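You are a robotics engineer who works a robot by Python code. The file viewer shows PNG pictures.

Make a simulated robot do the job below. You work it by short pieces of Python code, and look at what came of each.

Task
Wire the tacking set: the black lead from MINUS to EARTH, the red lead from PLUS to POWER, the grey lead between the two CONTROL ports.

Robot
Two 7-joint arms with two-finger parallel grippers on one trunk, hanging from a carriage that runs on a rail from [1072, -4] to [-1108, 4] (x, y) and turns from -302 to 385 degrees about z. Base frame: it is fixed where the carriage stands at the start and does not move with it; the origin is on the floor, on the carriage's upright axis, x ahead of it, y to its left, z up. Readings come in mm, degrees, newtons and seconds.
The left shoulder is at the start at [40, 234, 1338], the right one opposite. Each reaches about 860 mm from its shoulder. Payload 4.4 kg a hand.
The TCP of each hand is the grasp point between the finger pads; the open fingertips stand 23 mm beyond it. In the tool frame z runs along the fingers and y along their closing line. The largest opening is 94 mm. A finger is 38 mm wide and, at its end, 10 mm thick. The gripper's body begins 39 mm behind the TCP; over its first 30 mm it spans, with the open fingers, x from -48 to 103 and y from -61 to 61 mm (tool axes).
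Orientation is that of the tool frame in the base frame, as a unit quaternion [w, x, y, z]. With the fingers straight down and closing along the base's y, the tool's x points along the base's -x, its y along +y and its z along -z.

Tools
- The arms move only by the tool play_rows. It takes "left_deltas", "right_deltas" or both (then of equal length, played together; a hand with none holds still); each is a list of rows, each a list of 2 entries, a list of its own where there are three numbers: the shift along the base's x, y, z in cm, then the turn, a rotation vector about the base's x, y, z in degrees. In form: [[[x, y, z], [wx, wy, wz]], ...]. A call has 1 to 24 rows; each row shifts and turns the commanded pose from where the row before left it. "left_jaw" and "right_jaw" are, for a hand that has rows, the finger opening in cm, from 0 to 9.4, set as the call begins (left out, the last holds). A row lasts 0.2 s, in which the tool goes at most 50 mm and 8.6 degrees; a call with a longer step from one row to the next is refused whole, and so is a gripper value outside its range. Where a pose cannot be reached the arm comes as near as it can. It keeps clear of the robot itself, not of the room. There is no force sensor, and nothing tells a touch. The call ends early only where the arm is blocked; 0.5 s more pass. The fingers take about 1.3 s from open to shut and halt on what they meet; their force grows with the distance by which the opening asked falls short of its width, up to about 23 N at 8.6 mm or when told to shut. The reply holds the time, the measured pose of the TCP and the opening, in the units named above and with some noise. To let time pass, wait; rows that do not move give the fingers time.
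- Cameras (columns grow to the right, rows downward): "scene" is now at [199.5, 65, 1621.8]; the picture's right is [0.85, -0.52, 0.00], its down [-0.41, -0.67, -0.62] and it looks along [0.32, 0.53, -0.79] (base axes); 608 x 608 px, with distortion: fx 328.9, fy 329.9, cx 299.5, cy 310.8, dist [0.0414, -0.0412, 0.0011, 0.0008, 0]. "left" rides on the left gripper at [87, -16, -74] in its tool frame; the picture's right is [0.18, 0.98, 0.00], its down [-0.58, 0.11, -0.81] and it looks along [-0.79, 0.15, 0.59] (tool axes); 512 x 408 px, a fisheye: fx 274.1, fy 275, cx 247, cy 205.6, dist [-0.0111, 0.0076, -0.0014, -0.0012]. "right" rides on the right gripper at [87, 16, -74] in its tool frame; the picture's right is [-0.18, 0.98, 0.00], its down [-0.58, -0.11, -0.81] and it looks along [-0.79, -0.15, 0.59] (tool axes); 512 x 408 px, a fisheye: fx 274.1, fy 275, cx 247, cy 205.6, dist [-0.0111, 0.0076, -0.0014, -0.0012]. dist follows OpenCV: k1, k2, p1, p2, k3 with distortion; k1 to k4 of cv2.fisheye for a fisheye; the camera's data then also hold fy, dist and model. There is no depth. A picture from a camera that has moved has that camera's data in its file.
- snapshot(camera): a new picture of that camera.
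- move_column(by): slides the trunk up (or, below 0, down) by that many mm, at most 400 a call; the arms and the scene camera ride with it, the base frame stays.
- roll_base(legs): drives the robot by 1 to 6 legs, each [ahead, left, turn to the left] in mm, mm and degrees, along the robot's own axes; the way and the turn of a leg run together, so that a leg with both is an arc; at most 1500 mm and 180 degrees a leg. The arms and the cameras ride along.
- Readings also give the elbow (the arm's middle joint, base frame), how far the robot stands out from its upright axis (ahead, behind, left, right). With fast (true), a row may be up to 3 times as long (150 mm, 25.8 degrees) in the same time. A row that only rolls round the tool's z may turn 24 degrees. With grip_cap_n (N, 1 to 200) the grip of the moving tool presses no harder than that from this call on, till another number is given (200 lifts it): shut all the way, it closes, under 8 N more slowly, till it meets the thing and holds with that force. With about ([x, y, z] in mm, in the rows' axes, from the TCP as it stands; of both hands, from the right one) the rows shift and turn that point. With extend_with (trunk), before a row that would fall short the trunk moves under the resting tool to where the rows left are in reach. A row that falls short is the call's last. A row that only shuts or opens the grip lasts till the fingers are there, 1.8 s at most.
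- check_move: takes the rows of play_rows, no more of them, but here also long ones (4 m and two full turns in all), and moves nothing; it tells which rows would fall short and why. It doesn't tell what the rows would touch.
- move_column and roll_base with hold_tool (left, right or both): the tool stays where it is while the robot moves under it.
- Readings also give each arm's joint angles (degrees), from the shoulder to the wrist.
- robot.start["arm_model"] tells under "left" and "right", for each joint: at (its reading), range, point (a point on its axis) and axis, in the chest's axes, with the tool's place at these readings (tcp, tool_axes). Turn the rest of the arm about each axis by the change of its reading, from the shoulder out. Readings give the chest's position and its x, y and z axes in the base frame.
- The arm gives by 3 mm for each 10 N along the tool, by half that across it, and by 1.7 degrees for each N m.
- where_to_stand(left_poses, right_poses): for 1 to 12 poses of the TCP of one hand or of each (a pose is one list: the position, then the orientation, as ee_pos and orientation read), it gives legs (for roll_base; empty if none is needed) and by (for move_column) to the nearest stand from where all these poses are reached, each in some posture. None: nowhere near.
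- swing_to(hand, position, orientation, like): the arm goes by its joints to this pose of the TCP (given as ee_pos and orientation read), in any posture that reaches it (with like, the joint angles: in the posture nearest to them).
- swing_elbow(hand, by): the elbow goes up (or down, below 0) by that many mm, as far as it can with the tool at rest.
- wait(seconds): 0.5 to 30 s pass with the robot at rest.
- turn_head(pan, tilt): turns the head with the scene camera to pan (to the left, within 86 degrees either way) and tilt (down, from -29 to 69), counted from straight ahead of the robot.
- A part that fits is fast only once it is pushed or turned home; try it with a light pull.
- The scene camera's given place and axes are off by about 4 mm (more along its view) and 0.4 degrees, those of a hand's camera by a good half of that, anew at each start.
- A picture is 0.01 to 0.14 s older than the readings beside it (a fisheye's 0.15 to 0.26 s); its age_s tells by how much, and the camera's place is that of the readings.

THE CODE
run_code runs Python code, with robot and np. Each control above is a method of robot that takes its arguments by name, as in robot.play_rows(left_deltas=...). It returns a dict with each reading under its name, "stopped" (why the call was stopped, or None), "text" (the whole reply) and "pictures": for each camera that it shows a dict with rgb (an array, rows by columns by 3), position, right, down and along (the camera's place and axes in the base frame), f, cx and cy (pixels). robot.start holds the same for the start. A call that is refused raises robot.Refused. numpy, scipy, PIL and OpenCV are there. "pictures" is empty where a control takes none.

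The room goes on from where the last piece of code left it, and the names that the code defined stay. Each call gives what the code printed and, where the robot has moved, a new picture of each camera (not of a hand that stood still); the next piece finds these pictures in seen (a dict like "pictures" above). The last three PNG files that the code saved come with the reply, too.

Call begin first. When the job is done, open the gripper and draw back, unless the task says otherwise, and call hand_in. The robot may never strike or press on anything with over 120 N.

Request:
begin()

```text
The code runs in /workdir/runs/start0.
time: 0.0
left_ee_pos: [289.4, 417.8, 1317.8]
left_orientation: [0.0, -0.001, 1.0, 0.0]
left_grip_width: 94.1
left_joint angles: [28.4, 108.2, -10.3, 132.8, 114.8, -92.7, 37.3]
left_elbow: [13.3, 592.7, 1453.2]
right_ee_pos: [472.6, 77.1, 1323.8]
right_orientation: [0.0, 0.0, 1.0, 0.0]
right_grip_width: 94.2
right_joint angles: [99.7, 4.7, -78.2, 86.5, -80.8, 103.0, -96.1]
right_elbow: [409.6, -232.7, 1409.7]
trunk travel left (down, up): [-475.0, 295.0]
robot x, y, heading: [-0.5, -1.5, 0.0]
stands out: [522.0, 94.0, 673.0, 304.0]
chest position: [-0.6, 0.2, 1337.6]
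chest axes: [[1.0, 0.0, 0.0], [0.0, 1.0, 0.0], [0.0, 0.0, 1.0]]
head pan, tilt: [58.7, 51.8]
at 0 s; pictures: scene, right, left
```

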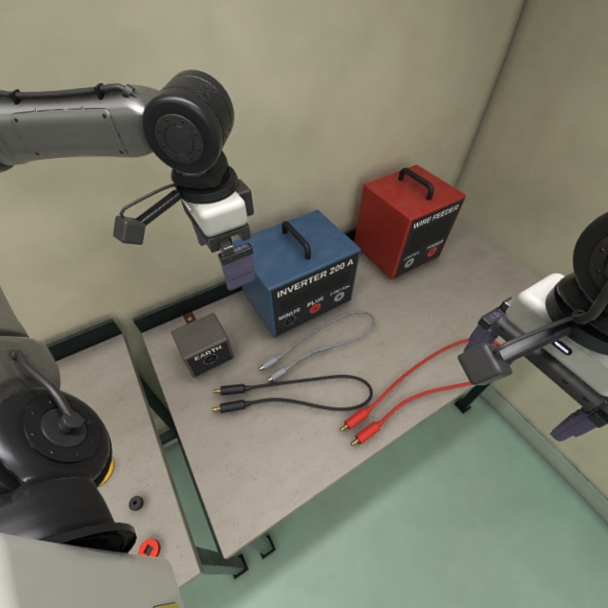

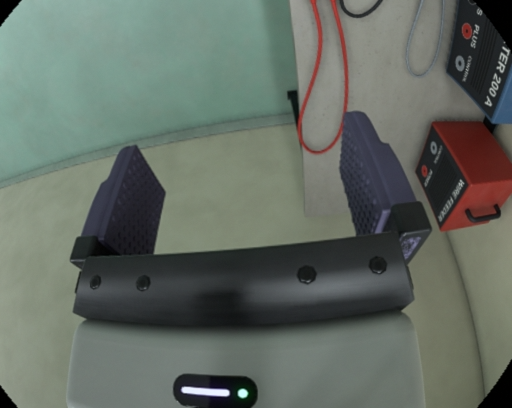

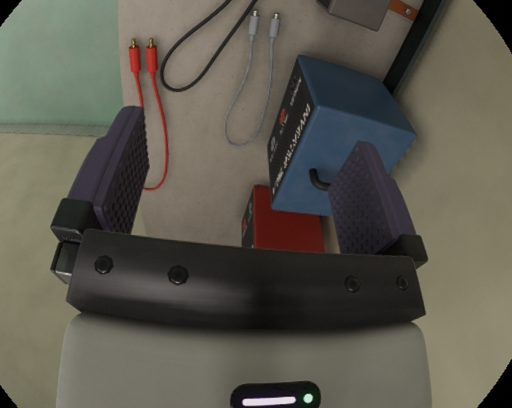

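```python
import numpy as np, cv2, json
from PIL import Image
s=robot.start
print(s.keys())
for k,v in s.items():
    if k not in ('pictures','text'): print(k,v)
for k,p in s['pictures'].items():
    print(k,{a:b for a,b in p.items() if a!='rgb'})
im=s['pictures']['scene']['rgb']
Image.fromarray(im[140:480,150:500]).resize((1400,1360),Image.LANCZOS).save('a.png')
```

```text
dict_keys(['stopped', 'text', 'time', 'left_ee_pos', 'left_orientation', 'left_grip_width', 'left_joint angles', 'left_elbow', 'right_ee_pos', 'right_orientation', 'right_grip_width', 'right_joint angles', 'right_elbow', 'trunk travel left (down, up)', 'robot x, y, heading', 'stands out', 'chest position', 'chest axes', 'head pan, tilt', 'pictures', 'arm_model'])
stopped None
time 0.0
left_ee_pos [289.4, 417.8, 1317.8]
left_orientation [0.0, -0.001, 1.0, 0.0]
left_grip_width 94.1
left_joint angles [28.4, 108.2, -10.3, 132.8, 114.8, -92.7, 37.3]
left_elbow [13.3, 592.7, 1453.2]
right_ee_pos [472.6, 77.1, 1323.8]
right_orientation [0.0, 0.0, 1.0, 0.0]
right_grip_width 94.2
right_joint angles [99.7, 4.7, -78.2, 86.5, -80.8, 103.0, -96.1]
right_elbow [409.6, -232.7, 1409.7]
trunk travel left (down, up) [-475.0, 295.0]
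robot x, y, heading [-0.5, -1.5, 0.0]
stands out [522.0, 94.0, 673.0, 304.0]
chest position [-0.6, 0.2, 1337.6]
chest axes [[1.0, 0.0, 0.0], [0.0, 1.0, 0.0], [0.0, 0.0, 1.0]]
head pan, tilt [58.7, 51.8]
arm_model {'left': {'at': [28.43, 108.23, -10.3, 132.82, 114.75, -92.67, 37.3], 'range': [[-66.0, 170.0], [-23.0, 147.0], [-147.0, 147.0], [2.0, 144.0], [-164.0, 164.0], [-115.0, 115.0], [-172.0, 172.0]], 'point': [[40.0, 161.4, 0.0], [40.0, 234.4, 0.0], [23.3, 341.1, 30.9], [13.8, 591.8, 113.0], [113.3, 551.8, 131.0], [289.3, 418.0, 141.4], [289.4, 418.0, 86.4]], 'axis': [[0.0, -1.0, 0.0], [0.8794, 0.0, 0.4761], [0.1489, -0.9498, -0.2751], [0.2877, 0.3077, -0.9069], [-0.7952, 0.6045, -0.0471], [-0.6052, -0.7961, -0.0005], [-0.0008, 0.0, 1.0]], 'slides': [False, False, False, False, False, False, False], 'tcp': [289.5, 418.0, -20.6], 'tool_axes': [[-1.0, -0.001, -0.0008], [-0.001, 1.0, 0.0], [0.0008, 0.0, -1.0]]}, 'right': {'at': [99.75, 4.67, -78.24, 86.52, -80.84, 102.95, -96.05], 'range': [[-66.0, 170.0], [-23.0, 147.0], [-147.0, 147.0], [2.0, 144.0], [-164.0, 164.0], [-115.0, 115.0], [-172.0, 172.0]], 'point': [[40.0, -161.4, 0.0], [40.0, -234.3, 0.0], [150.4, -243.5, 19.0], [409.2, -234.4, 69.9], [450.6, -137.8, 98.1], [473.6, 76.7, 147.7], [473.6, 76.7, 92.7]], 'axis': [[0.0, -1.0, 0.0], [0.1693, 0.0, -0.9856], [0.9823, -0.0815, 0.1688], [-0.1821, -0.2031, 0.9621], [0.1036, 0.969, 0.2241], [-0.9943, 0.1064, -0.0004], [0.0004, 0.0, -1.0]], 'slides': [False, False, False, False, False, False, False], 'tcp': [473.6, 76.7, -14.3], 'tool_axes': [[-1.0, 0.001, -0.0004], [0.001, 1.0, 0.0], [0.0004, 0.0, -1.0]]}}
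scene {'position': array([ 199.5,   65. , 1621.8]), 'right': array([ 0.8542, -0.52  ,  0.    ]), 'down': array([-0.4086, -0.6713, -0.6184]), 'along': array([ 0.3216,  0.5282, -0.7859]), 'f': 328.9, 'cx': 299.5, 'cy': 310.8, 'fy': 329.9, 'dist': array([ 0.0414, -0.0412,  0.0011,  0.0008,  0.    ]), 'model': 'radial', 'age_s': 0.03}
right {'position': array([ 386. ,   93.3, 1397.9]), 'right': array([0.1846, 0.9828, 0.001 ]), 'down': array([ 0.5817, -0.11  ,  0.8059]), 'along': array([ 0.7922, -0.1482, -0.592 ]), 'f': 274.1, 'cx': 247.0, 'cy': 205.6, 'fy': 275.0, 'dist': array([-0.0111,  0.0076, -0.0014, -0.0012]), 'model': 'fisheye', 'age_s': 0.211}
left {'position': array([ 202.3,  401.5, 1391.4]), 'right': array([-1.854e-01,  9.827e-01, -2.000e-04]), 'down': array([0.581 , 0.1097, 0.8065]), 'along': array([ 0.7925,  0.1494, -0.5912]), 'f': 274.1, 'cx': 247.0, 'cy': 205.6, 'fy': 275.0, 'dist': array([-0.0111,  0.0076, -0.0014, -0.0012]), 'model': 'fisheye', 'age_s': 0.215}
at 0 s; pictures: a.png
```

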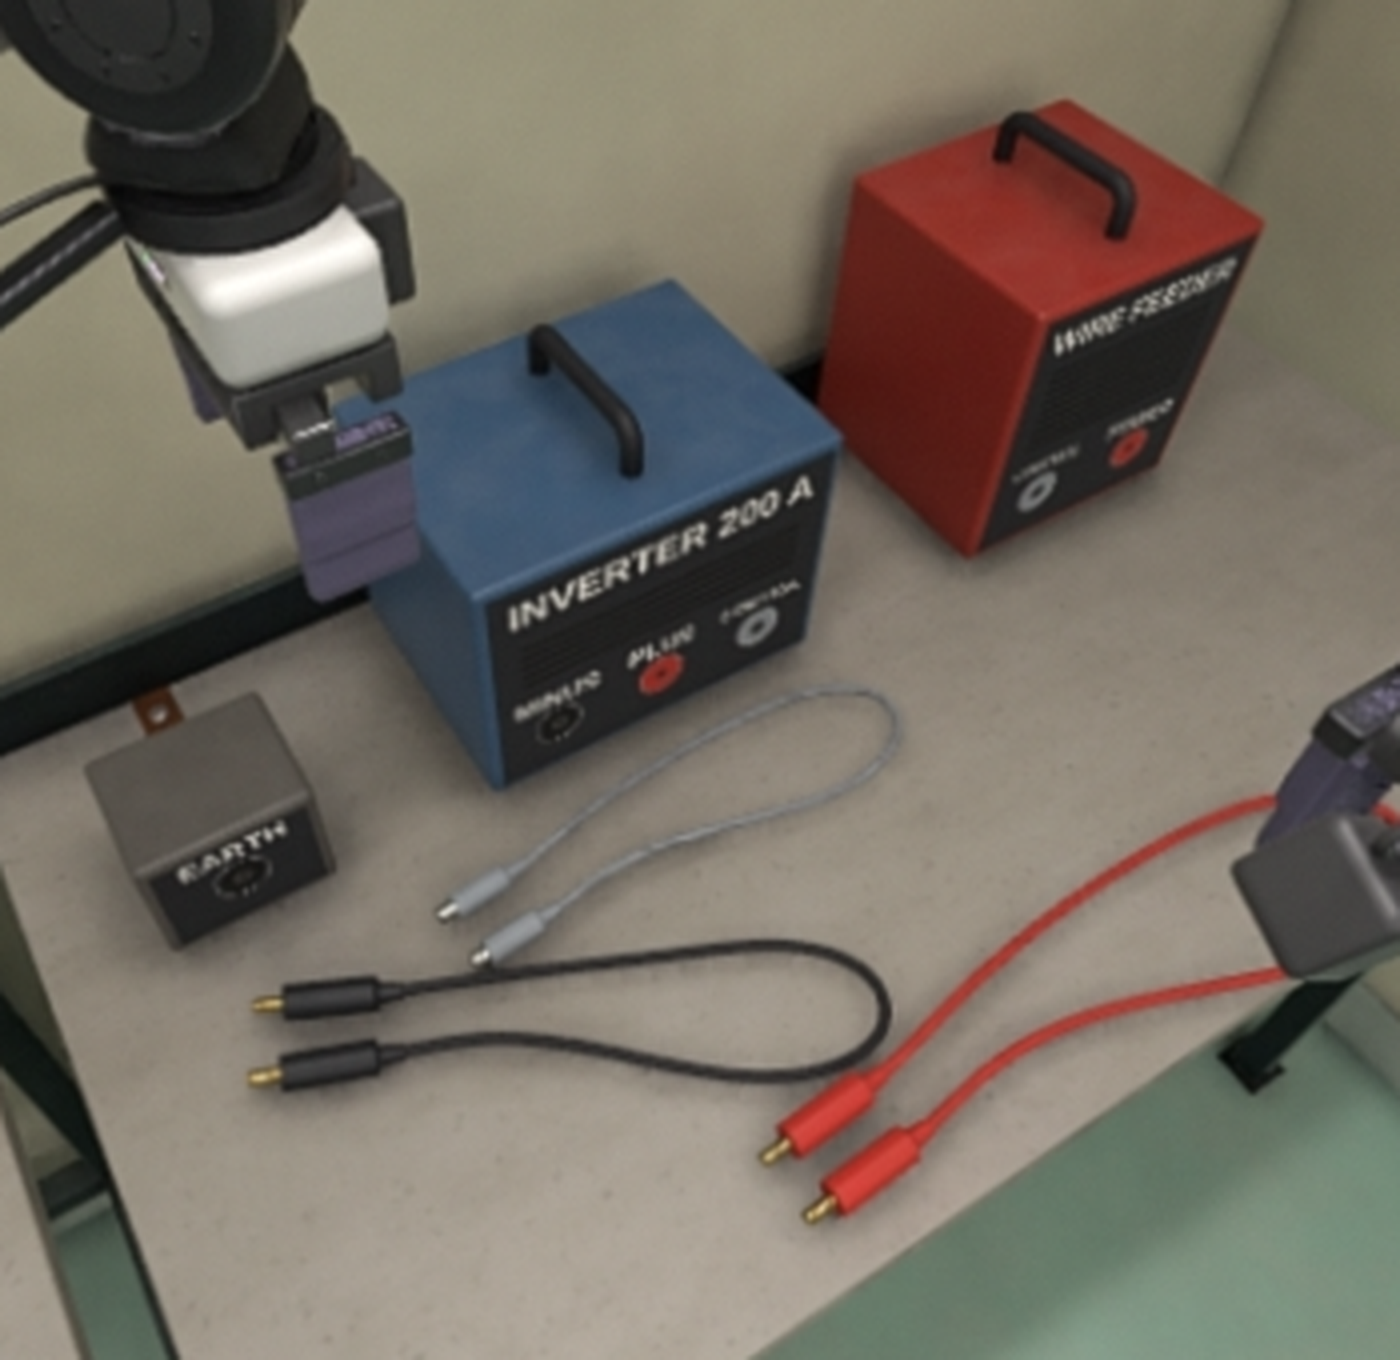

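```python
from scipy.spatial.transform import Rotation as Rot
from scipy.optimize import least_squares
def Kmat(p): return np.array([[p['f'],0,p['cx']],[0,p['fy'],p['cy']],[0,0,1.]])
def camR(p):
    R=np.stack([p['right'],p['down'],p['along']],1).astype(float)
    u,_,vt=np.linalg.svd(R); return u@vt
def ray(p,uv):
    a=np.array(uv,float).reshape(-1,1,2)
    if p['model']=='fisheye':
        x=(a[:,0,0]-p['cx'])/p['f']; y=(a[:,0,1]-p['cy'])/p['fy']
        td=np.hypot(x,y); t=td.copy(); k=p['dist']
        for _ in range(20): t=td/(1+k[0]*t**2+k[1]*t**4+k[2]*t**6+k[3]*t**8)
        sc=np.sin(t)/np.maximum(td,1e-9)
        d=np.stack([x*sc,y*sc,np.cos(t)],1)
    else:
        n=cv2.undistortPoints(a,Kmat(p),np.array(p['dist'],float))[:,0]
        d=np.c_[n,np.ones(len(n))]; d/=np.linalg.norm(d,axis=1)[:,None]
    d=d@camR(p).T
    return d[0] if np.ndim(uv)==1 else d
def proj(p,X):
    X=np.array(X,float); one=X.ndim==1
    c=(X.reshape(-1,3)-p['position'])@camR(p)
    if p['model']=='fisheye':
        r=np.hypot(c[:,0],c[:,1]); t=np.arctan2(r,c[:,2]); k=p['dist']
        td=t*(1+k[0]*t**2+k[1]*t**4+k[2]*t**6+k[3]*t**8)
        uv=np.stack([p['f']*td*c[:,0]/np.maximum(r,1e-9)+p['cx'],p['fy']*td*c[:,1]/np.maximum(r,1e-9)+p['cy']],1)
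    else:
        uv=cv2.projectPoints(c,np.zeros(3),np.zeros(3),Kmat(p),np.array(p['dist'],float))[0][:,0]
    return uv[0] if one else uv
def onz(p,uv,z):
    d=ray(p,uv); return p['position']+d*(z-p['position'][2])/d[2]
def onplane(p,uv,P0,n):
    d=ray(p,uv); n=np.array(n,float); return p['position']+d*((np.array(P0)-p['position'])@n)/(d@n)
def tri(*obs):
    A=np.zeros((3,3));b=np.zeros(3)
    for p,uv in obs:
        d=ray(p,uv);M=np.eye(3)-np.outer(d,d);A+=M;b+=M@p['position']
    X=np.linalg.solve(A,b)
    return X,[np.round(proj(p,X)-uv,1) for p,uv in obs]
def zoom(p,box,sc,name,grid=20,gain=1.0,marks=None):
    x0,y0,x1,y1=box
    rgb=p['rgb'] if isinstance(p,dict) else p
    im=np.array(Image.fromarray(rgb[y0:y1,x0:x1]).resize((int((x1-x0)*sc),int((y1-y0)*sc)),Image.BICUBIC))
    if gain!=1: im=(255*(im/255.)**(1/gain)).clip(0,255).astype(np.uint8)
    im=np.ascontiguousarray(im)
    if grid:
        for x in range((x0//grid+1)*grid,x1,grid):
            X=int((x-x0+.5)*sc); cv2.line(im,(X,0),(X,8),(255,255,0),1); cv2.putText(im,str(x),(X-12,20),0,.4,(255,255,0),1)
        for y in range((y0//grid+1)*grid,y1,grid):
            Y=int((y-y0+.5)*sc); cv2.line(im,(0,Y),(8,Y),(255,255,0),1); cv2.putText(im,str(y),(10,Y+4),0,.4,(255,255,0),1)
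    if marks is not None:
        for m in np.array(marks).reshape(-1,2):
            cv2.circle(im,(int(round((m[0]-x0+.5)*sc-.5)),int(round((m[1]-y0+.5)*sc-.5))),2,(0,255,0),-1)
    if name: Image.fromarray(im).save(name)
    return im
np.set_printoptions(precision=2,suppress=True,linewidth=150)
S0=s['pictures']['scene'];L0=s['pictures']['left'];R0=s['pictures']['right']
zoom(L0,(110,0,440,260),4,'a.png')
zoom(R0,(280,0,512,240),4,'b.png')
```

```text
at 0 s; pictures: a.png, b.png
```

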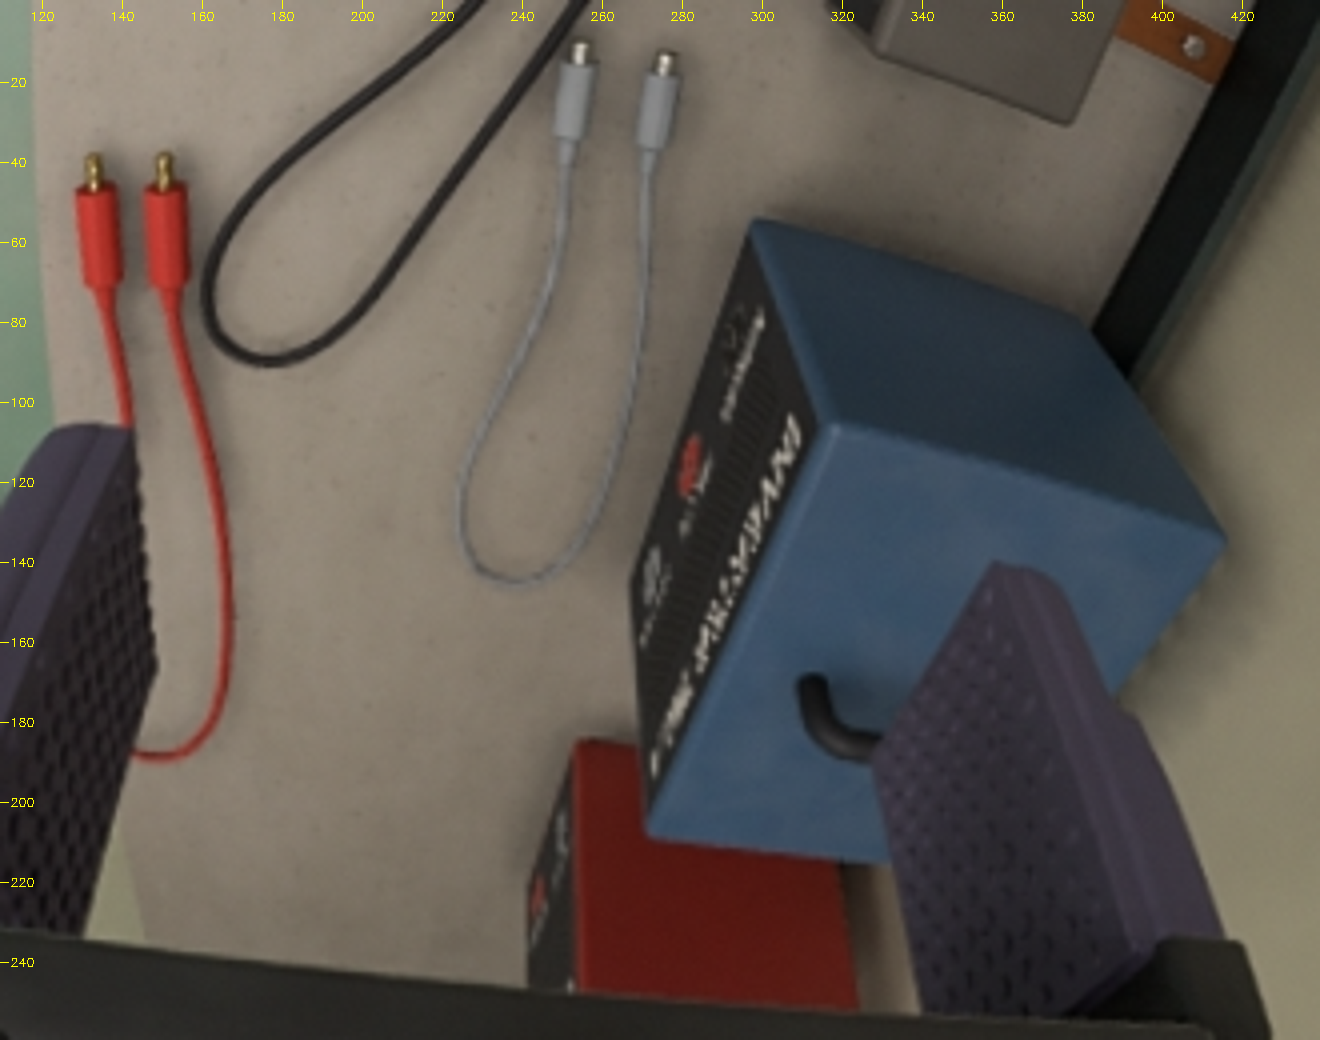

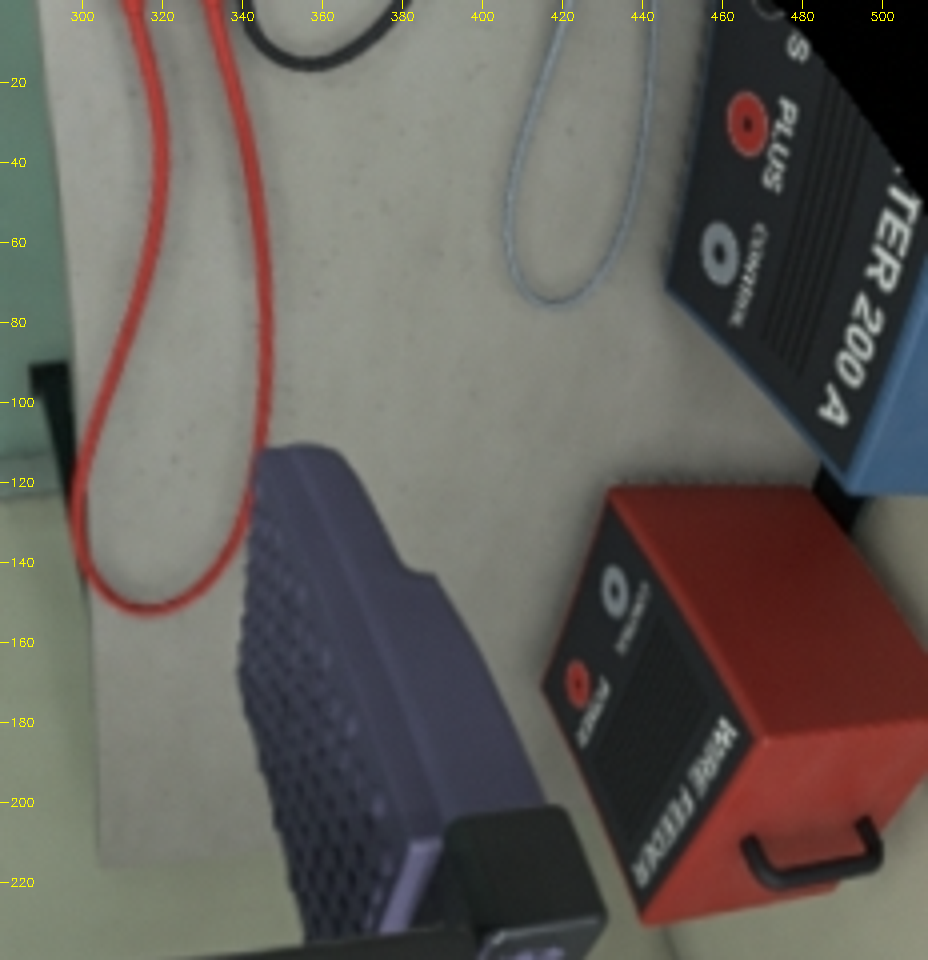

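```python
def sp(x,y): return (150+(x+.5)/4-.5,140+(y+.5)/4-.5)
def lp(x,y): return (110+(x+.5)/4-.5,(y+.5)/4-.5)
def rp(x,y): return (280+(x+.5)/4-.5,(y+.5)/4-.5)
for n,o in dict(
 plus=[(S0,sp(661,674)),(R0,rp(748,124)),(L0,lp(690,463))],
 ctl=[(S0,sp(757,627)),(R0,rp(719,254)),(L0,lp(653,573))],
 ctl2=[(S0,sp(1036,492)),(R0,rp(614,591))],
 power=[(S0,sp(1128,449)),(R0,rp(578,683))],
 invBL=[(S0,sp(498,790)),(L0,lp(755,220))],
 invBR=[(S0,sp(803,643)),(R0,rp(666,288))],
 invTL=[(S0,sp(482,596)),(L0,lp(836,428))],
 invTR=[(S0,sp(842,437)),(R0,rp(853,492)),(L0,lp(648,835))],
 wfBL=[(S0,sp(973,557)),(R0,rp(610,488))],
 wfTL=[(S0,sp(1038,316)),(R0,rp(761,738))],
 wfTR=[(S0,sp(1263,222)),(R0,rp(645,924))],
 red1tip=[(S0,sp(763,1160)),(L0,lp(165,154))],
 red2tip=[(S0,sp(807,1219)),(L0,lp(93,154))],
 g1tip=[(S0,sp(440,915)),(L0,lp(666,53))],
 g2tip=[(S0,sp(474,962)),(L0,lp(581,43))],
 earthTR=[(S0,sp(313,797)),(L0,lp(876,53))],
 earthTRb=[(S0,sp(258,692)),(L0,lp(1071,124))],
).items(): print(n,*tri(*o))
```

```text
plus [542.92 547.42 878.37] [array([-0.7,  1.1]), array([-0.1, -0.1]), array([0.3, 1.7])]
ctl [629.6  548.41 876.15] [array([-0.4,  1.2]), array([ 0., -0.]), array([0.5, 1.5])]
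ctl2 [928.83 565.66 854.15] [array([-0.4,  0.3]), array([-0. ,  0.5])]
power [1029.94  563.31  856.15] [array([-0.4,  0.2]), array([-0.1,  0.4])]
invBL [407.55 551.89 829.  ] [array([-0.9,  1. ]), array([0.1, 1.7])]
invBR [676.71 545.11 836.84] [array([-0.1,  0.2]), array([0.1, 0.2])]
invTL [ 414.81  558.57 1025.65] [array([-0.6,  1.2]), array([0.4, 2. ])]
invTR [ 678.98  548.07 1039.21] [array([-0.4,  1. ]), array([-0.3, -0.1]), array([0.4, 1.3])]
wfBL [845.17 544.75 837.33] [array([-0.8,  1. ]), array([0.2, 1.4])]
wfTL [ 882.05  580.67 1038.26] [array([ 0.1, -0. ]), array([ 0. , -0.1])]
wfTR [1083.05  564.17 1054.36] [array([-0.3,  0.1]), array([-0.2,  0.2])]
red1tip [413.94 238.48 836.38] [array([-1.3,  1.4]), array([0.1, 2. ])]
red2tip [415.12 198.33 837.36] [array([-1.5,  1.6]), array([0.2, 2.2])]
g1tip [325.09 481.66 834.99] [array([-1.1,  0.9]), array([-0.2,  1.8])]
g2tip [328.93 440.51 833.41] [array([-1.1,  0.9]), array([-0.1,  1.8])]
earthTR [281.58 555.15 917.48] [array([-1. ,  0.7]), array([-0.3,  1.6])]
earthTRb [283.16 654.49 914.57] [array([-1.3,  1. ]), array([-0.4,  2.1])]
at 0 s; pictures: none, as the robot has not moved
```

```python
ims=[]
for pan,tilt in [(86,30),(0,30),(-60,30)]:
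    robot.turn_head(pan=pan,tilt=tilt)
    r=robot.snapshot(camera='scene')
    ims.append(r['pictures']['scene']['rgb'])
Image.fromarray(np.hstack(ims)).save('a.png')
r=robot.turn_head(pan=58,tilt=52)
print(r['text'])
```

```text
time: 7.4
left_ee_pos: [289.4, 417.8, 1317.8]
left_orientation: [0.0, -0.001, 1.0, 0.0]
left_grip_width: 94.1
left_joint angles: [28.4, 108.2, -10.3, 132.8, 114.8, -92.7, 37.3]
left_elbow: [13.3, 592.7, 1453.2]
right_ee_pos: [472.6, 77.1, 1323.8]
right_orientation: [0.0, 0.0, 1.0, 0.0]
right_grip_width: 94.2
right_joint angles: [99.7, 4.7, -78.2, 86.5, -80.8, 103.0, -96.1]
right_elbow: [409.6, -232.7, 1409.7]
trunk travel left (down, up): [-475.0, 295.0]
robot x, y, heading: [-0.5, -1.5, 0.0]
stands out: [522.0, 94.0, 673.0, 304.0]
chest position: [-0.6, 0.2, 1337.6]
chest axes: [[1.0, 0.0, 0.0], [0.0, 1.0, 0.0], [0.0, 0.0, 1.0]]
head pan, tilt: [58.1, 51.9]
at 7 s; pictures: scene, a.png
```

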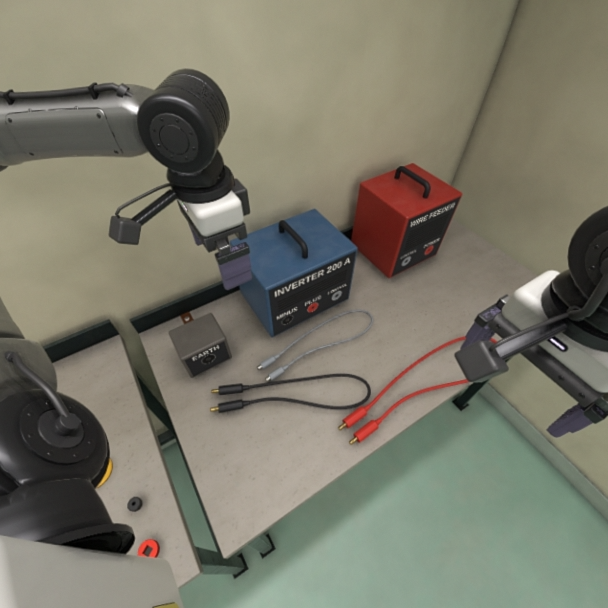

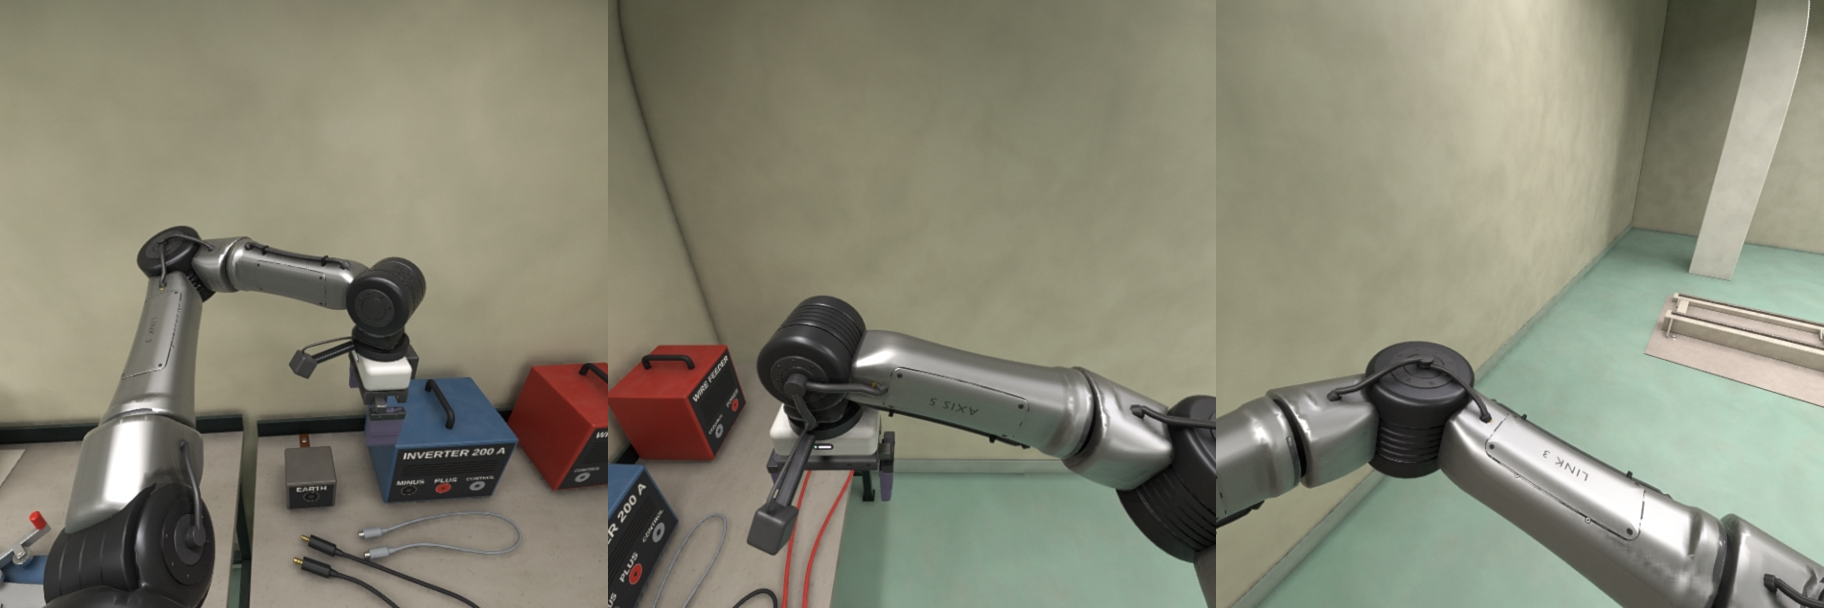

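```python
r=robot.roll_base(legs=[[450,0,0],[0,0,90]])
print(r['text'])
r=robot.turn_head(pan=0,tilt=60)
```

```text
time: 14.0
left_ee_pos: [35.1, 290.9, 1317.6]
left_orientation: [0.001, -0.705, 0.709, 0.0]
left_grip_width: 94.1
left_joint angles: [28.4, 108.2, -10.3, 132.8, 114.8, -92.7, 37.3]
left_elbow: [-140.9, 16.7, 1451.5]
right_ee_pos: [377.3, 472.5, 1322.2]
right_orientation: [0.0, -0.705, 0.71, 0.0]
right_grip_width: 94.2
right_joint angles: [99.8, 4.7, -78.3, 86.5, -80.8, 103.0, -96.1]
right_elbow: [686.5, 406.0, 1407.9]
trunk travel left (down, up): [-475.0, 295.0]
robot x, y, heading: [448.4, -2.7, 89.9]
stands out: [522.0, 94.0, 673.0, 304.0]
chest position: [451.0, -1.6, 1337.4]
chest axes: [[0.006, 1.0, 0.0], [-1.0, 0.006, -0.0001], [-0.0001, 0.0, 1.0]]
head pan, tilt: [58.1, 51.9]
at 16 s; pictures: scene, right, left
```

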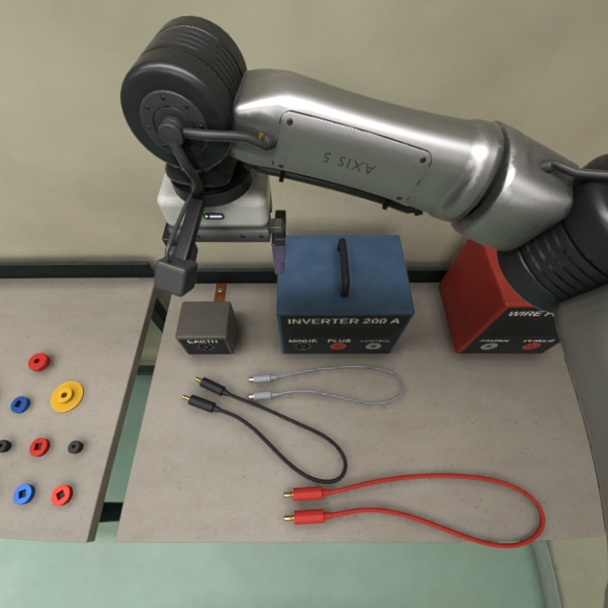

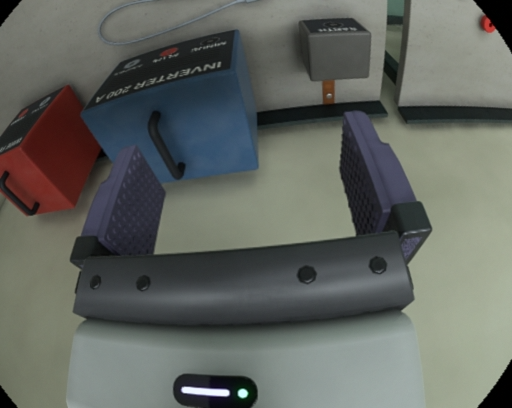

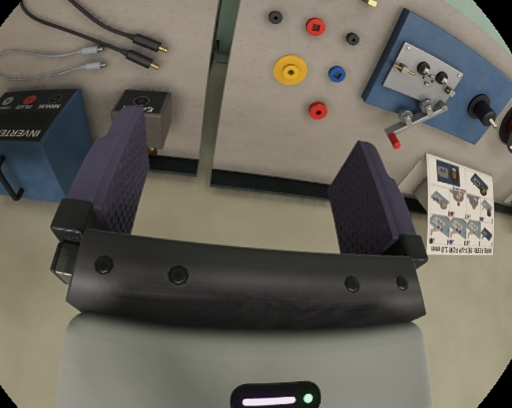

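```python
S1=seen['scene'];R1=seen['right'];L1=seen['left']
last=r
def q2R(q): return Rot.from_quat([q[1],q[2],q[3],q[0]]).as_matrix()
def R2q(R):
    q=Rot.from_matrix(R).as_quat(); return [float(q[3]),float(q[0]),float(q[1]),float(q[2])]
def rv(ax,deg): 
    ax=np.array(ax,float); return Rot.from_rotvec(ax/np.linalg.norm(ax)*np.radians(deg)).as_matrix()
RB=np.array([[0,-1,0],[-1,0,0],[0,0,-1.]]).T
def ori(tilt=0,yaw=0,roll=0):
    # yaw 0: camera on -y side, looking +y; roll about forward (+y) axis
    return rv([0,0,1],yaw)@rv([0,1,0],roll)@rv([1,0,0],tilt)@RB
def pose(h,r=None):
    r=r or last
    return np.array(r[h+'_ee_pos'],float),q2R(r[h+'_orientation'])
def mkrows(p0,R0,p1,R1,step=30,astep=7):
    d=np.array(p1,float)-p0; w=Rot.from_matrix(R1@R0.T).as_rotvec(degrees=True)
    n=max(1,int(np.ceil(max(np.linalg.norm(d)/step,np.linalg.norm(w)/astep))))
    return [[(d/n/10).tolist(),(w/n).tolist()] for _ in range(n)]
def play(h,rows,jaw=None,**kw):
    global last
    for i in range(0,len(rows),24):
        a={h+'_deltas':rows[i:i+24]}
        if jaw is not None: a[h+'_jaw']=jaw
        last=robot.play_rows(**a,**kw)
        if last['stopped']: print('STOPPED',last['stopped']); break
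    return last
def goto(h,p=None,R=None,jaw=None,step=30,astep=7,**kw):
    p0,R0=pose(h)
    p=p0 if p is None else np.array(p,float); R=R0 if R is None else R
    r=play(h,mkrows(p0,R0,p,R,step,astep),jaw,**kw)
    p1,R1=pose(h)
    print(h,'at',p1,'err',p1-p,'rot err',Rot.from_matrix(R1@R.T).as_rotvec(degrees=True),'jaw',r[h+'_grip_width'],'J',r[h+'_joint angles'])
    return r
def check(h,wps):
    p0,R0=pose(h); rows=[]
    for p,R in wps:
        p=np.array(p,float)
        rows+=mkrows(p0,R0,p,R,1e4,170); p0,R0=p,R
    r=robot.check_move(**{h+'_deltas':rows}); print(r['text'])
def snap(c):
    global last
    r=robot.snapshot(camera=c); return r['pictures'][c]
print(pose('left')[1]); print(ori())
check('left',[([230,400,1100],ori(10)),([230,480,900],ori(15))])
check('right',[([540,400,1150],ori(10)),([540,480,900],ori(15))])
```

```text
[[-0.01 -1.    0.  ]
 [-1.    0.01  0.  ]
 [-0.    0.   -1.  ]]
[[ 0. -1.  0.]
 [-1.  0.  0.]
 [ 0.  0. -1.]]
every row is in reach
every row is in reach
at 16 s; pictures: scene
```

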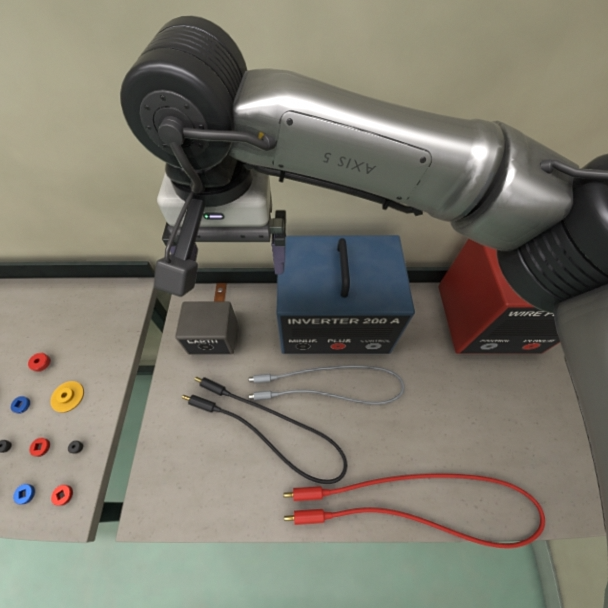

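```python
goto('right',[560,380,1250],ori(10))
goto('right',[540,430,960],ori(15))
goto('left',[150,380,1250],ori(10))
goto('left',[230,430,960],ori(15))
print(last['text'])
```

```text
right at [ 559.8  380.5 1251.8] err [-0.2  0.5  1.8] rot err [0.07 0.31 0.19] jaw 94.2 J [97.7, 36.9, -83.8, 131.6, -88.1, 94.5, -85.8]
right at [538.7 428.9 958.9] err [-1.3 -1.1 -1.1] rot err [-0.37 -0.44 -0.38] jaw 94.2 J [69.5, 29.9, -104.9, 112.5, -132.1, 75.5, -87.5]
left at [ 148.4  378.9 1248.6] err [-1.6 -1.1 -1.4] rot err [-0.02  0.07  0.09] jaw 94.1 J [-22.9, 126.0, 23.0, 135.3, 102.0, -59.1, 59.8]
left at [ 213.7  419.8 1018.3] err [-16.3 -10.2  58.3] rot err [-1.27 -0.1   0.15] jaw 94.1 J [-66.1, 146.7, 25.0, 125.8, 53.0, -39.1, 105.9]
time: 24.0
left_ee_pos: [213.7, 419.8, 1018.3]
left_orientation: [-0.085, 0.703, -0.701, -0.084]
left_grip_width: 94.1
left_joint angles: [-66.1, 146.7, 25.0, 125.8, 53.0, -39.1, 105.9]
left_elbow: [22.8, 345.7, 1439.4]
left hand out of reach, approached as far as the arm can: row 9 (row 9: joint 1, 2 at its end (1 is at the shoulder); short by 7.0 mm and 0.0 degrees)
right_ee_pos: [538.7, 428.4, 959.4]
right_orientation: [0.094, -0.699, 0.703, 0.087]
right_grip_width: 94.2
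right_joint angles: [70.0, 30.1, -104.6, 113.3, -131.6, 76.0, -87.4]
right_elbow: [847.8, 349.9, 1210.7]
left joints allow a turn about the tool's z of: [280.0, -60.0]
trunk travel left (down, up): [-475.0, 295.0]
robot x, y, heading: [448.4, -2.7, 89.9]
stands out: [466.0, 94.0, 507.0, 466.0]
chest position: [449.5, -1.8, 1335.1]
chest axes: [[0.0057, 1.0, -0.0002], [-1.0, 0.0057, 0.0002], [0.0002, 0.0002, 1.0]]
head pan, tilt: [0.1, 60.0]
at 24 s; pictures: scene, right, left
```

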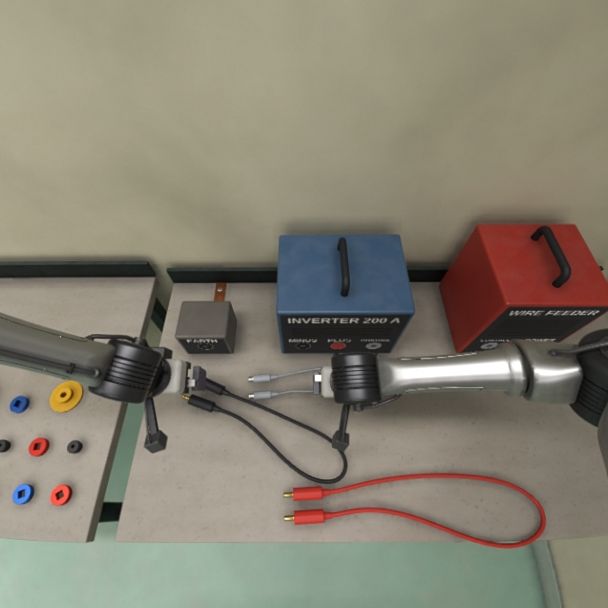

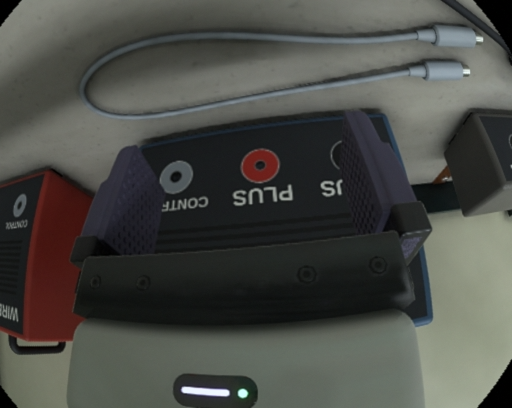

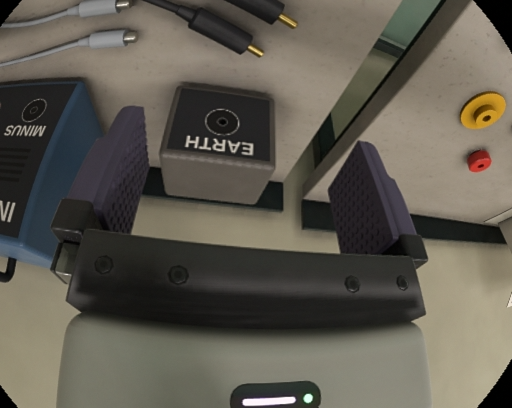

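```python
S2=seen['scene'];R2=seen['right'];L2=seen['left']
zoom(R2,(150,120,370,220),6,'a.png',gain=1.3)
zoom(L2,(70,0,310,170),6,'b.png',gain=1.4)
zoom(R2,(390,10,500,100),10,'c.png',gain=1.2)
```

```text
at 24 s; pictures: a.png, b.png, c.png
```

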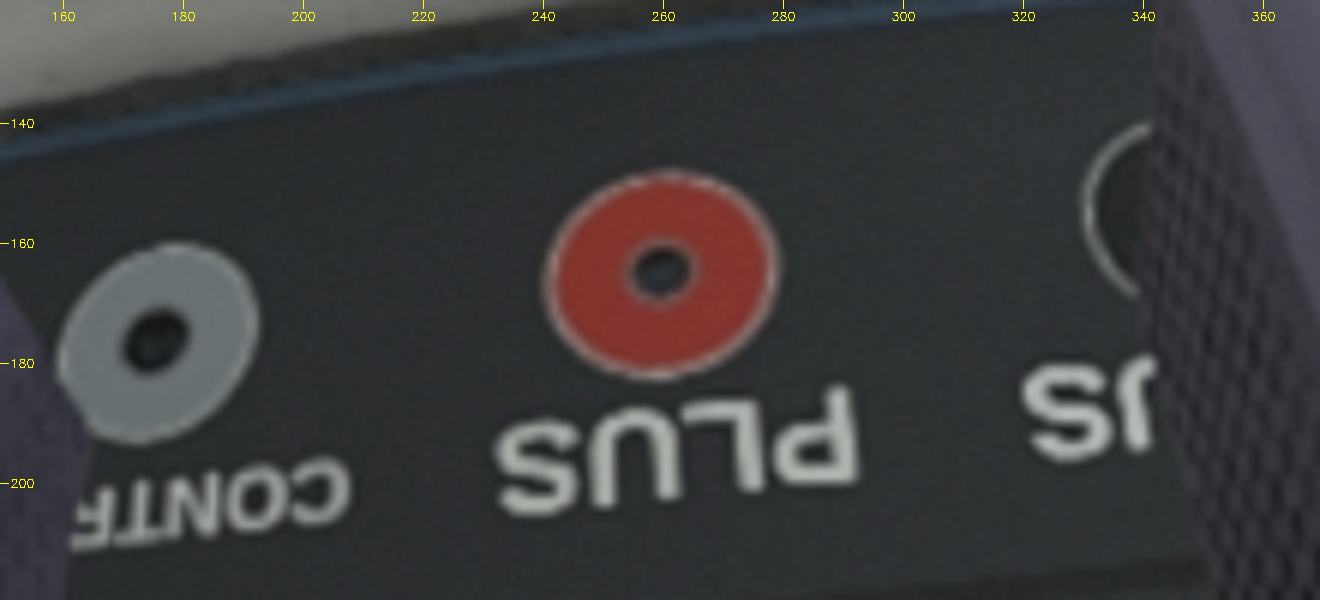

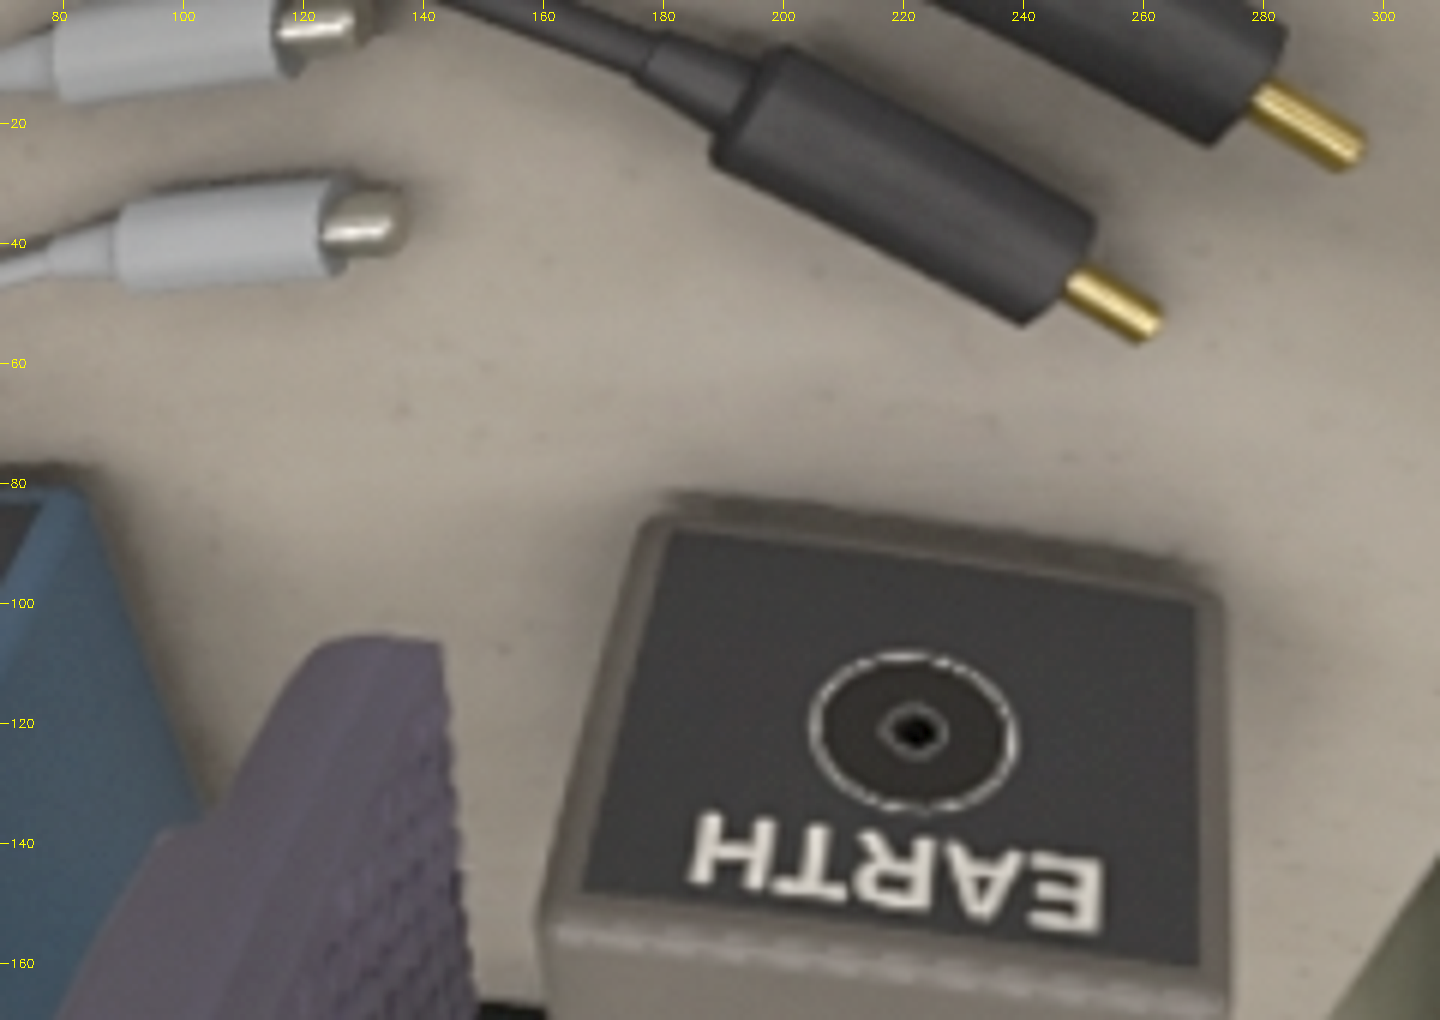

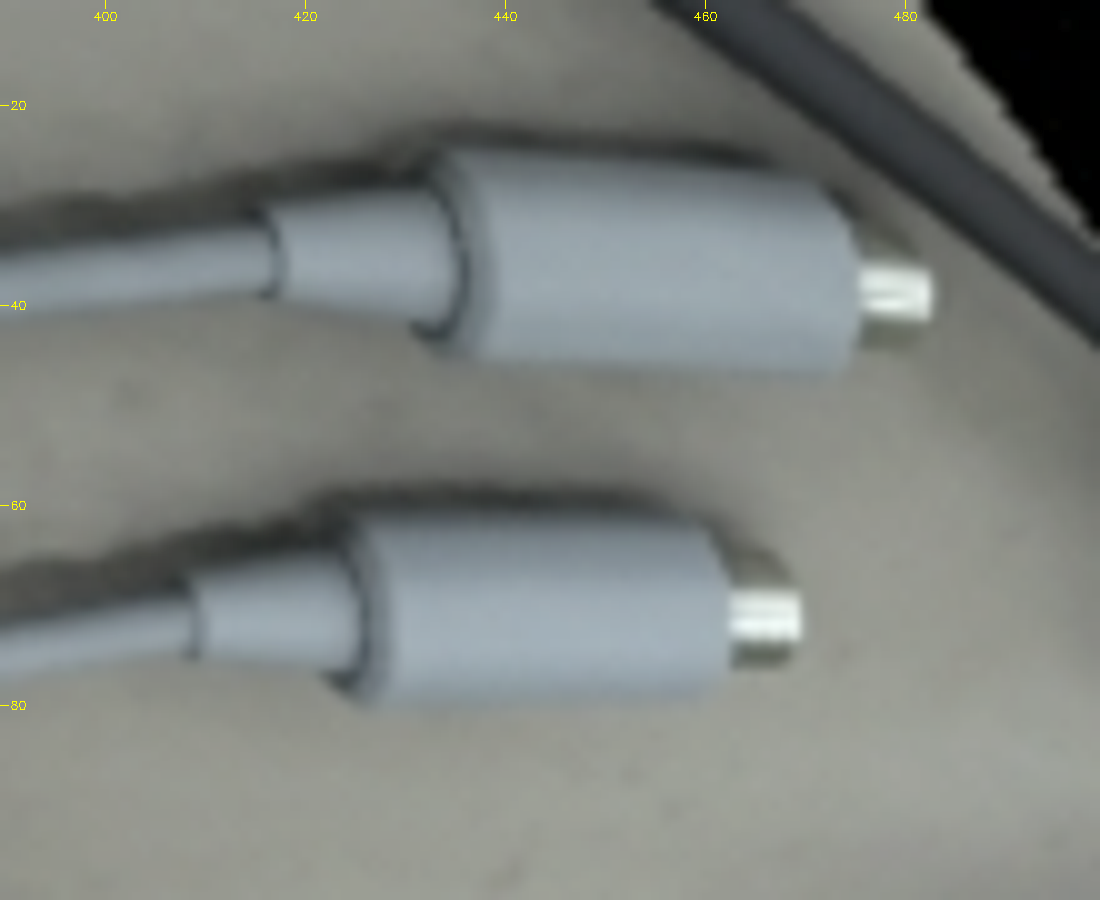

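```python
AM=robot.start['arm_model']
def fk(h,q,r=None):
    r=r or last
    m=AM[h]; R=np.eye(3); t=np.zeros(3); pts=[]
    for i in range(7):
        P=np.array(m['point'][i]); pts.append(R@P+t)
        Ri=rv(m['axis'][i],q[i]-m['at'][i])
        t=t+R@(P-Ri@P); R=R@Ri
    C=np.array(r['chest axes']).T; c=np.array(r['chest position'])
    return C@(R@np.array(m['tcp'])+t)+c, C@R@np.array(m['tool_axes']).T, np.array(pts)@C.T+c
def ik(h,p,R,q0,r=None,w=0.02):
    rg=np.array(AM[h]['range']); q0=np.clip(q0,rg[:,0]+1,rg[:,1]-1)
    def f(q):
        a,b,_=fk(h,q,r); return np.r_[a-p,3*Rot.from_matrix(b@R.T).as_rotvec(degrees=True),w*(q-q0)]
    o=least_squares(f,q0,bounds=(rg[:,0],rg[:,1])); return o.x,np.linalg.norm(o.fun[:6])
print(fk('right',last['right_joint angles'])[0],last['right_ee_pos'])
print(fk('left',last['left_joint angles'])[0],last['left_ee_pos'])
qr=np.array(last['right_joint angles'])
print(fk('left',qr))
# walls
print('bench right end',onz(R0,rp(100,865),825),onz(S0,sp(1240,350),825),onz(S0,sp(1400,440),825))
print('bench front',onz(S1,(118,541),825),onz(S1,(550,539),825),'back',onz(S1,(230,270),860))
goto('left',[170,360,1200],ori(10))
q,e=ik('left',np.array([200,360,1200]),ori(10),np.array([85,35,-90,120,-110,85,-87.]));print(q,e,fk('left',q)[2])
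```

```text
[538.29 428.43 959.02] [538.7, 428.4, 959.4]
[ 213.16  419.87 1018.36] [213.7, 419.8, 1018.3]
(array([365.34, 429.48, 959.21]), array([[-0.01, -1.  , -0.01],
       [-0.97,  0.01,  0.25],
       [-0.25,  0.01, -0.97]]), array([[ 288.33,   39.12, 1335.12],
       [ 215.33,   39.54, 1335.14],
       [ 159.52,  131.19, 1301.91],
       [  55.48,  356.44, 1211.79],
       [ 152.34,  385.69, 1171.95],
       [ 366.45,  388.48, 1115.93],
       [ 366.04,  402.38, 1062.71]]))
bench right end [1257.48  152.05  825.  ] [1257.08  629.39  825.  ] [1279.29  466.58  825.  ]
bench front [ 95.24 163.25 825.  ] [944.74 160.13 825.  ] back [256.62 793.98 860.  ]
left at [ 171.1  360.  1201.5] err [1.1 0.  1.5] rot err [ 0.71 -0.29 -0.35] jaw 94.1 J [-28.9, 130.7, 20.3, 141.2, 90.8, -50.0, 72.2]
[  90.64   64.89  -86.14  141.43  -96.1    90.26 -103.28] 0.005606891372329121 [[ 288.13   38.74 1338.8 ]
 [ 215.13   39.16 1338.8 ]
 [ 113.7    87.44 1339.35]
 [-109.61  228.16 1343.04]
 [ -15.37  282.   1349.67]
 [ 200.04  331.9  1359.54]
 [ 200.01  341.41 1305.37]]
at 26 s; pictures: scene, left
```

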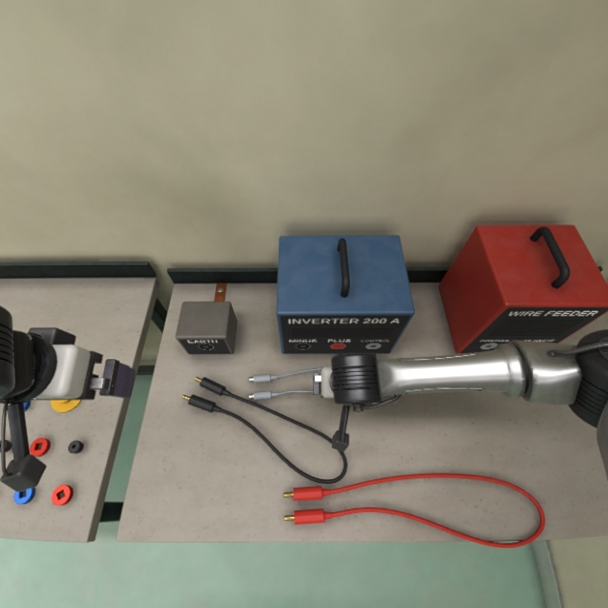

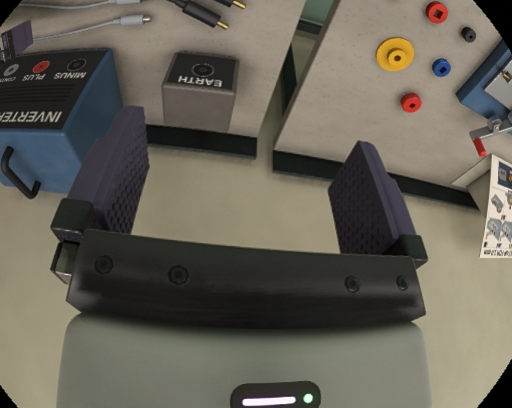

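```python
q0=np.array(last['left_joint angles'])
q1,e=ik('left',np.array([170,380,1220]),ori(10),np.array([85,50,-90,130,84,-90,77.]));print(q1,e)
for t in np.linspace(0,1,7):
    a,b,c=fk('left',q0+(q1-q0)*t); print(a,c[3],c[5])
```

```text
[ 91.89  68.6  -83.69 136.9   87.05 -91.36  68.44] 0.002990524697176348
[ 170.24  359.58 1201.83] [ -60.83  188.4  1545.6 ] [ 169.1   329.8  1361.07]
[  92.34  351.32 1225.07] [-106.84  100.93 1522.42] [  99.95  311.72 1381.97]
[  55.5   335.77 1221.18] [-139.35   47.11 1463.19] [  56.74  294.45 1377.82]
[  59.21  333.28 1204.21] [-156.78   39.67 1392.43] [  45.99  294.24 1360.88]
[  91.79  345.72 1193.39] [-158.8    76.15 1337.41] [  67.14  312.19 1349.96]
[ 134.97  363.83 1198.67] [-146.31  140.05 1319.49] [ 112.7   336.12 1356.73]
[ 170.  380. 1220.] [-121.2   206.47 1347.75] [ 169.97  351.81 1379.53]
at 26 s; pictures: none, as the robot has not moved
```

```python
last=robot.swing_to(hand='left',position=[170,380,1220],orientation=R2q(ori(10)),like=q1.tolist())
print(last['text'])
views={'left':[],'right':[]}
def grab(h):
    global last
    r=robot.snapshot(camera=h); p=r['pictures'][h]
    if h!='scene':
        rr=r if h+'_ee_pos' in r else last
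        p['tp'],p['tR']=pose(h,rr)
    return p
r=robot.snapshot(camera='left'); print(r.keys())
```

```text
time: 30.9
left_ee_pos: [169.3, 379.9, 1221.1]
left_orientation: [0.062, -0.704, 0.705, 0.061]
left_grip_width: 94.1
left_joint angles: [88.1, 68.7, -79.9, 136.9, 86.4, -92.4, 68.2]
left_elbow: [-121.0, 206.3, 1341.3]
right_ee_pos: [540.2, 428.8, 959.7]
right_orientation: [0.094, -0.699, 0.703, 0.087]
right_grip_width: 94.2
right_joint angles: [70.0, 29.8, -105.5, 112.6, -131.9, 75.1, -87.1]
right_elbow: [846.6, 351.9, 1219.5]
trunk travel left (down, up): [-475.0, 295.0]
robot x, y, heading: [448.4, -2.7, 89.9]
stands out: [466.0, 94.0, 640.0, 466.0]
chest position: [450.7, -1.4, 1342.2]
chest axes: [[0.0058, 1.0, 0.0001], [-1.0, 0.0058, 0.0], [0.0, -0.0001, 1.0]]
head pan, tilt: [0.1, 60.0]
dict_keys(['stopped', 'text', 'taken', 'pictures'])
at 31 s; pictures: scene, left
```

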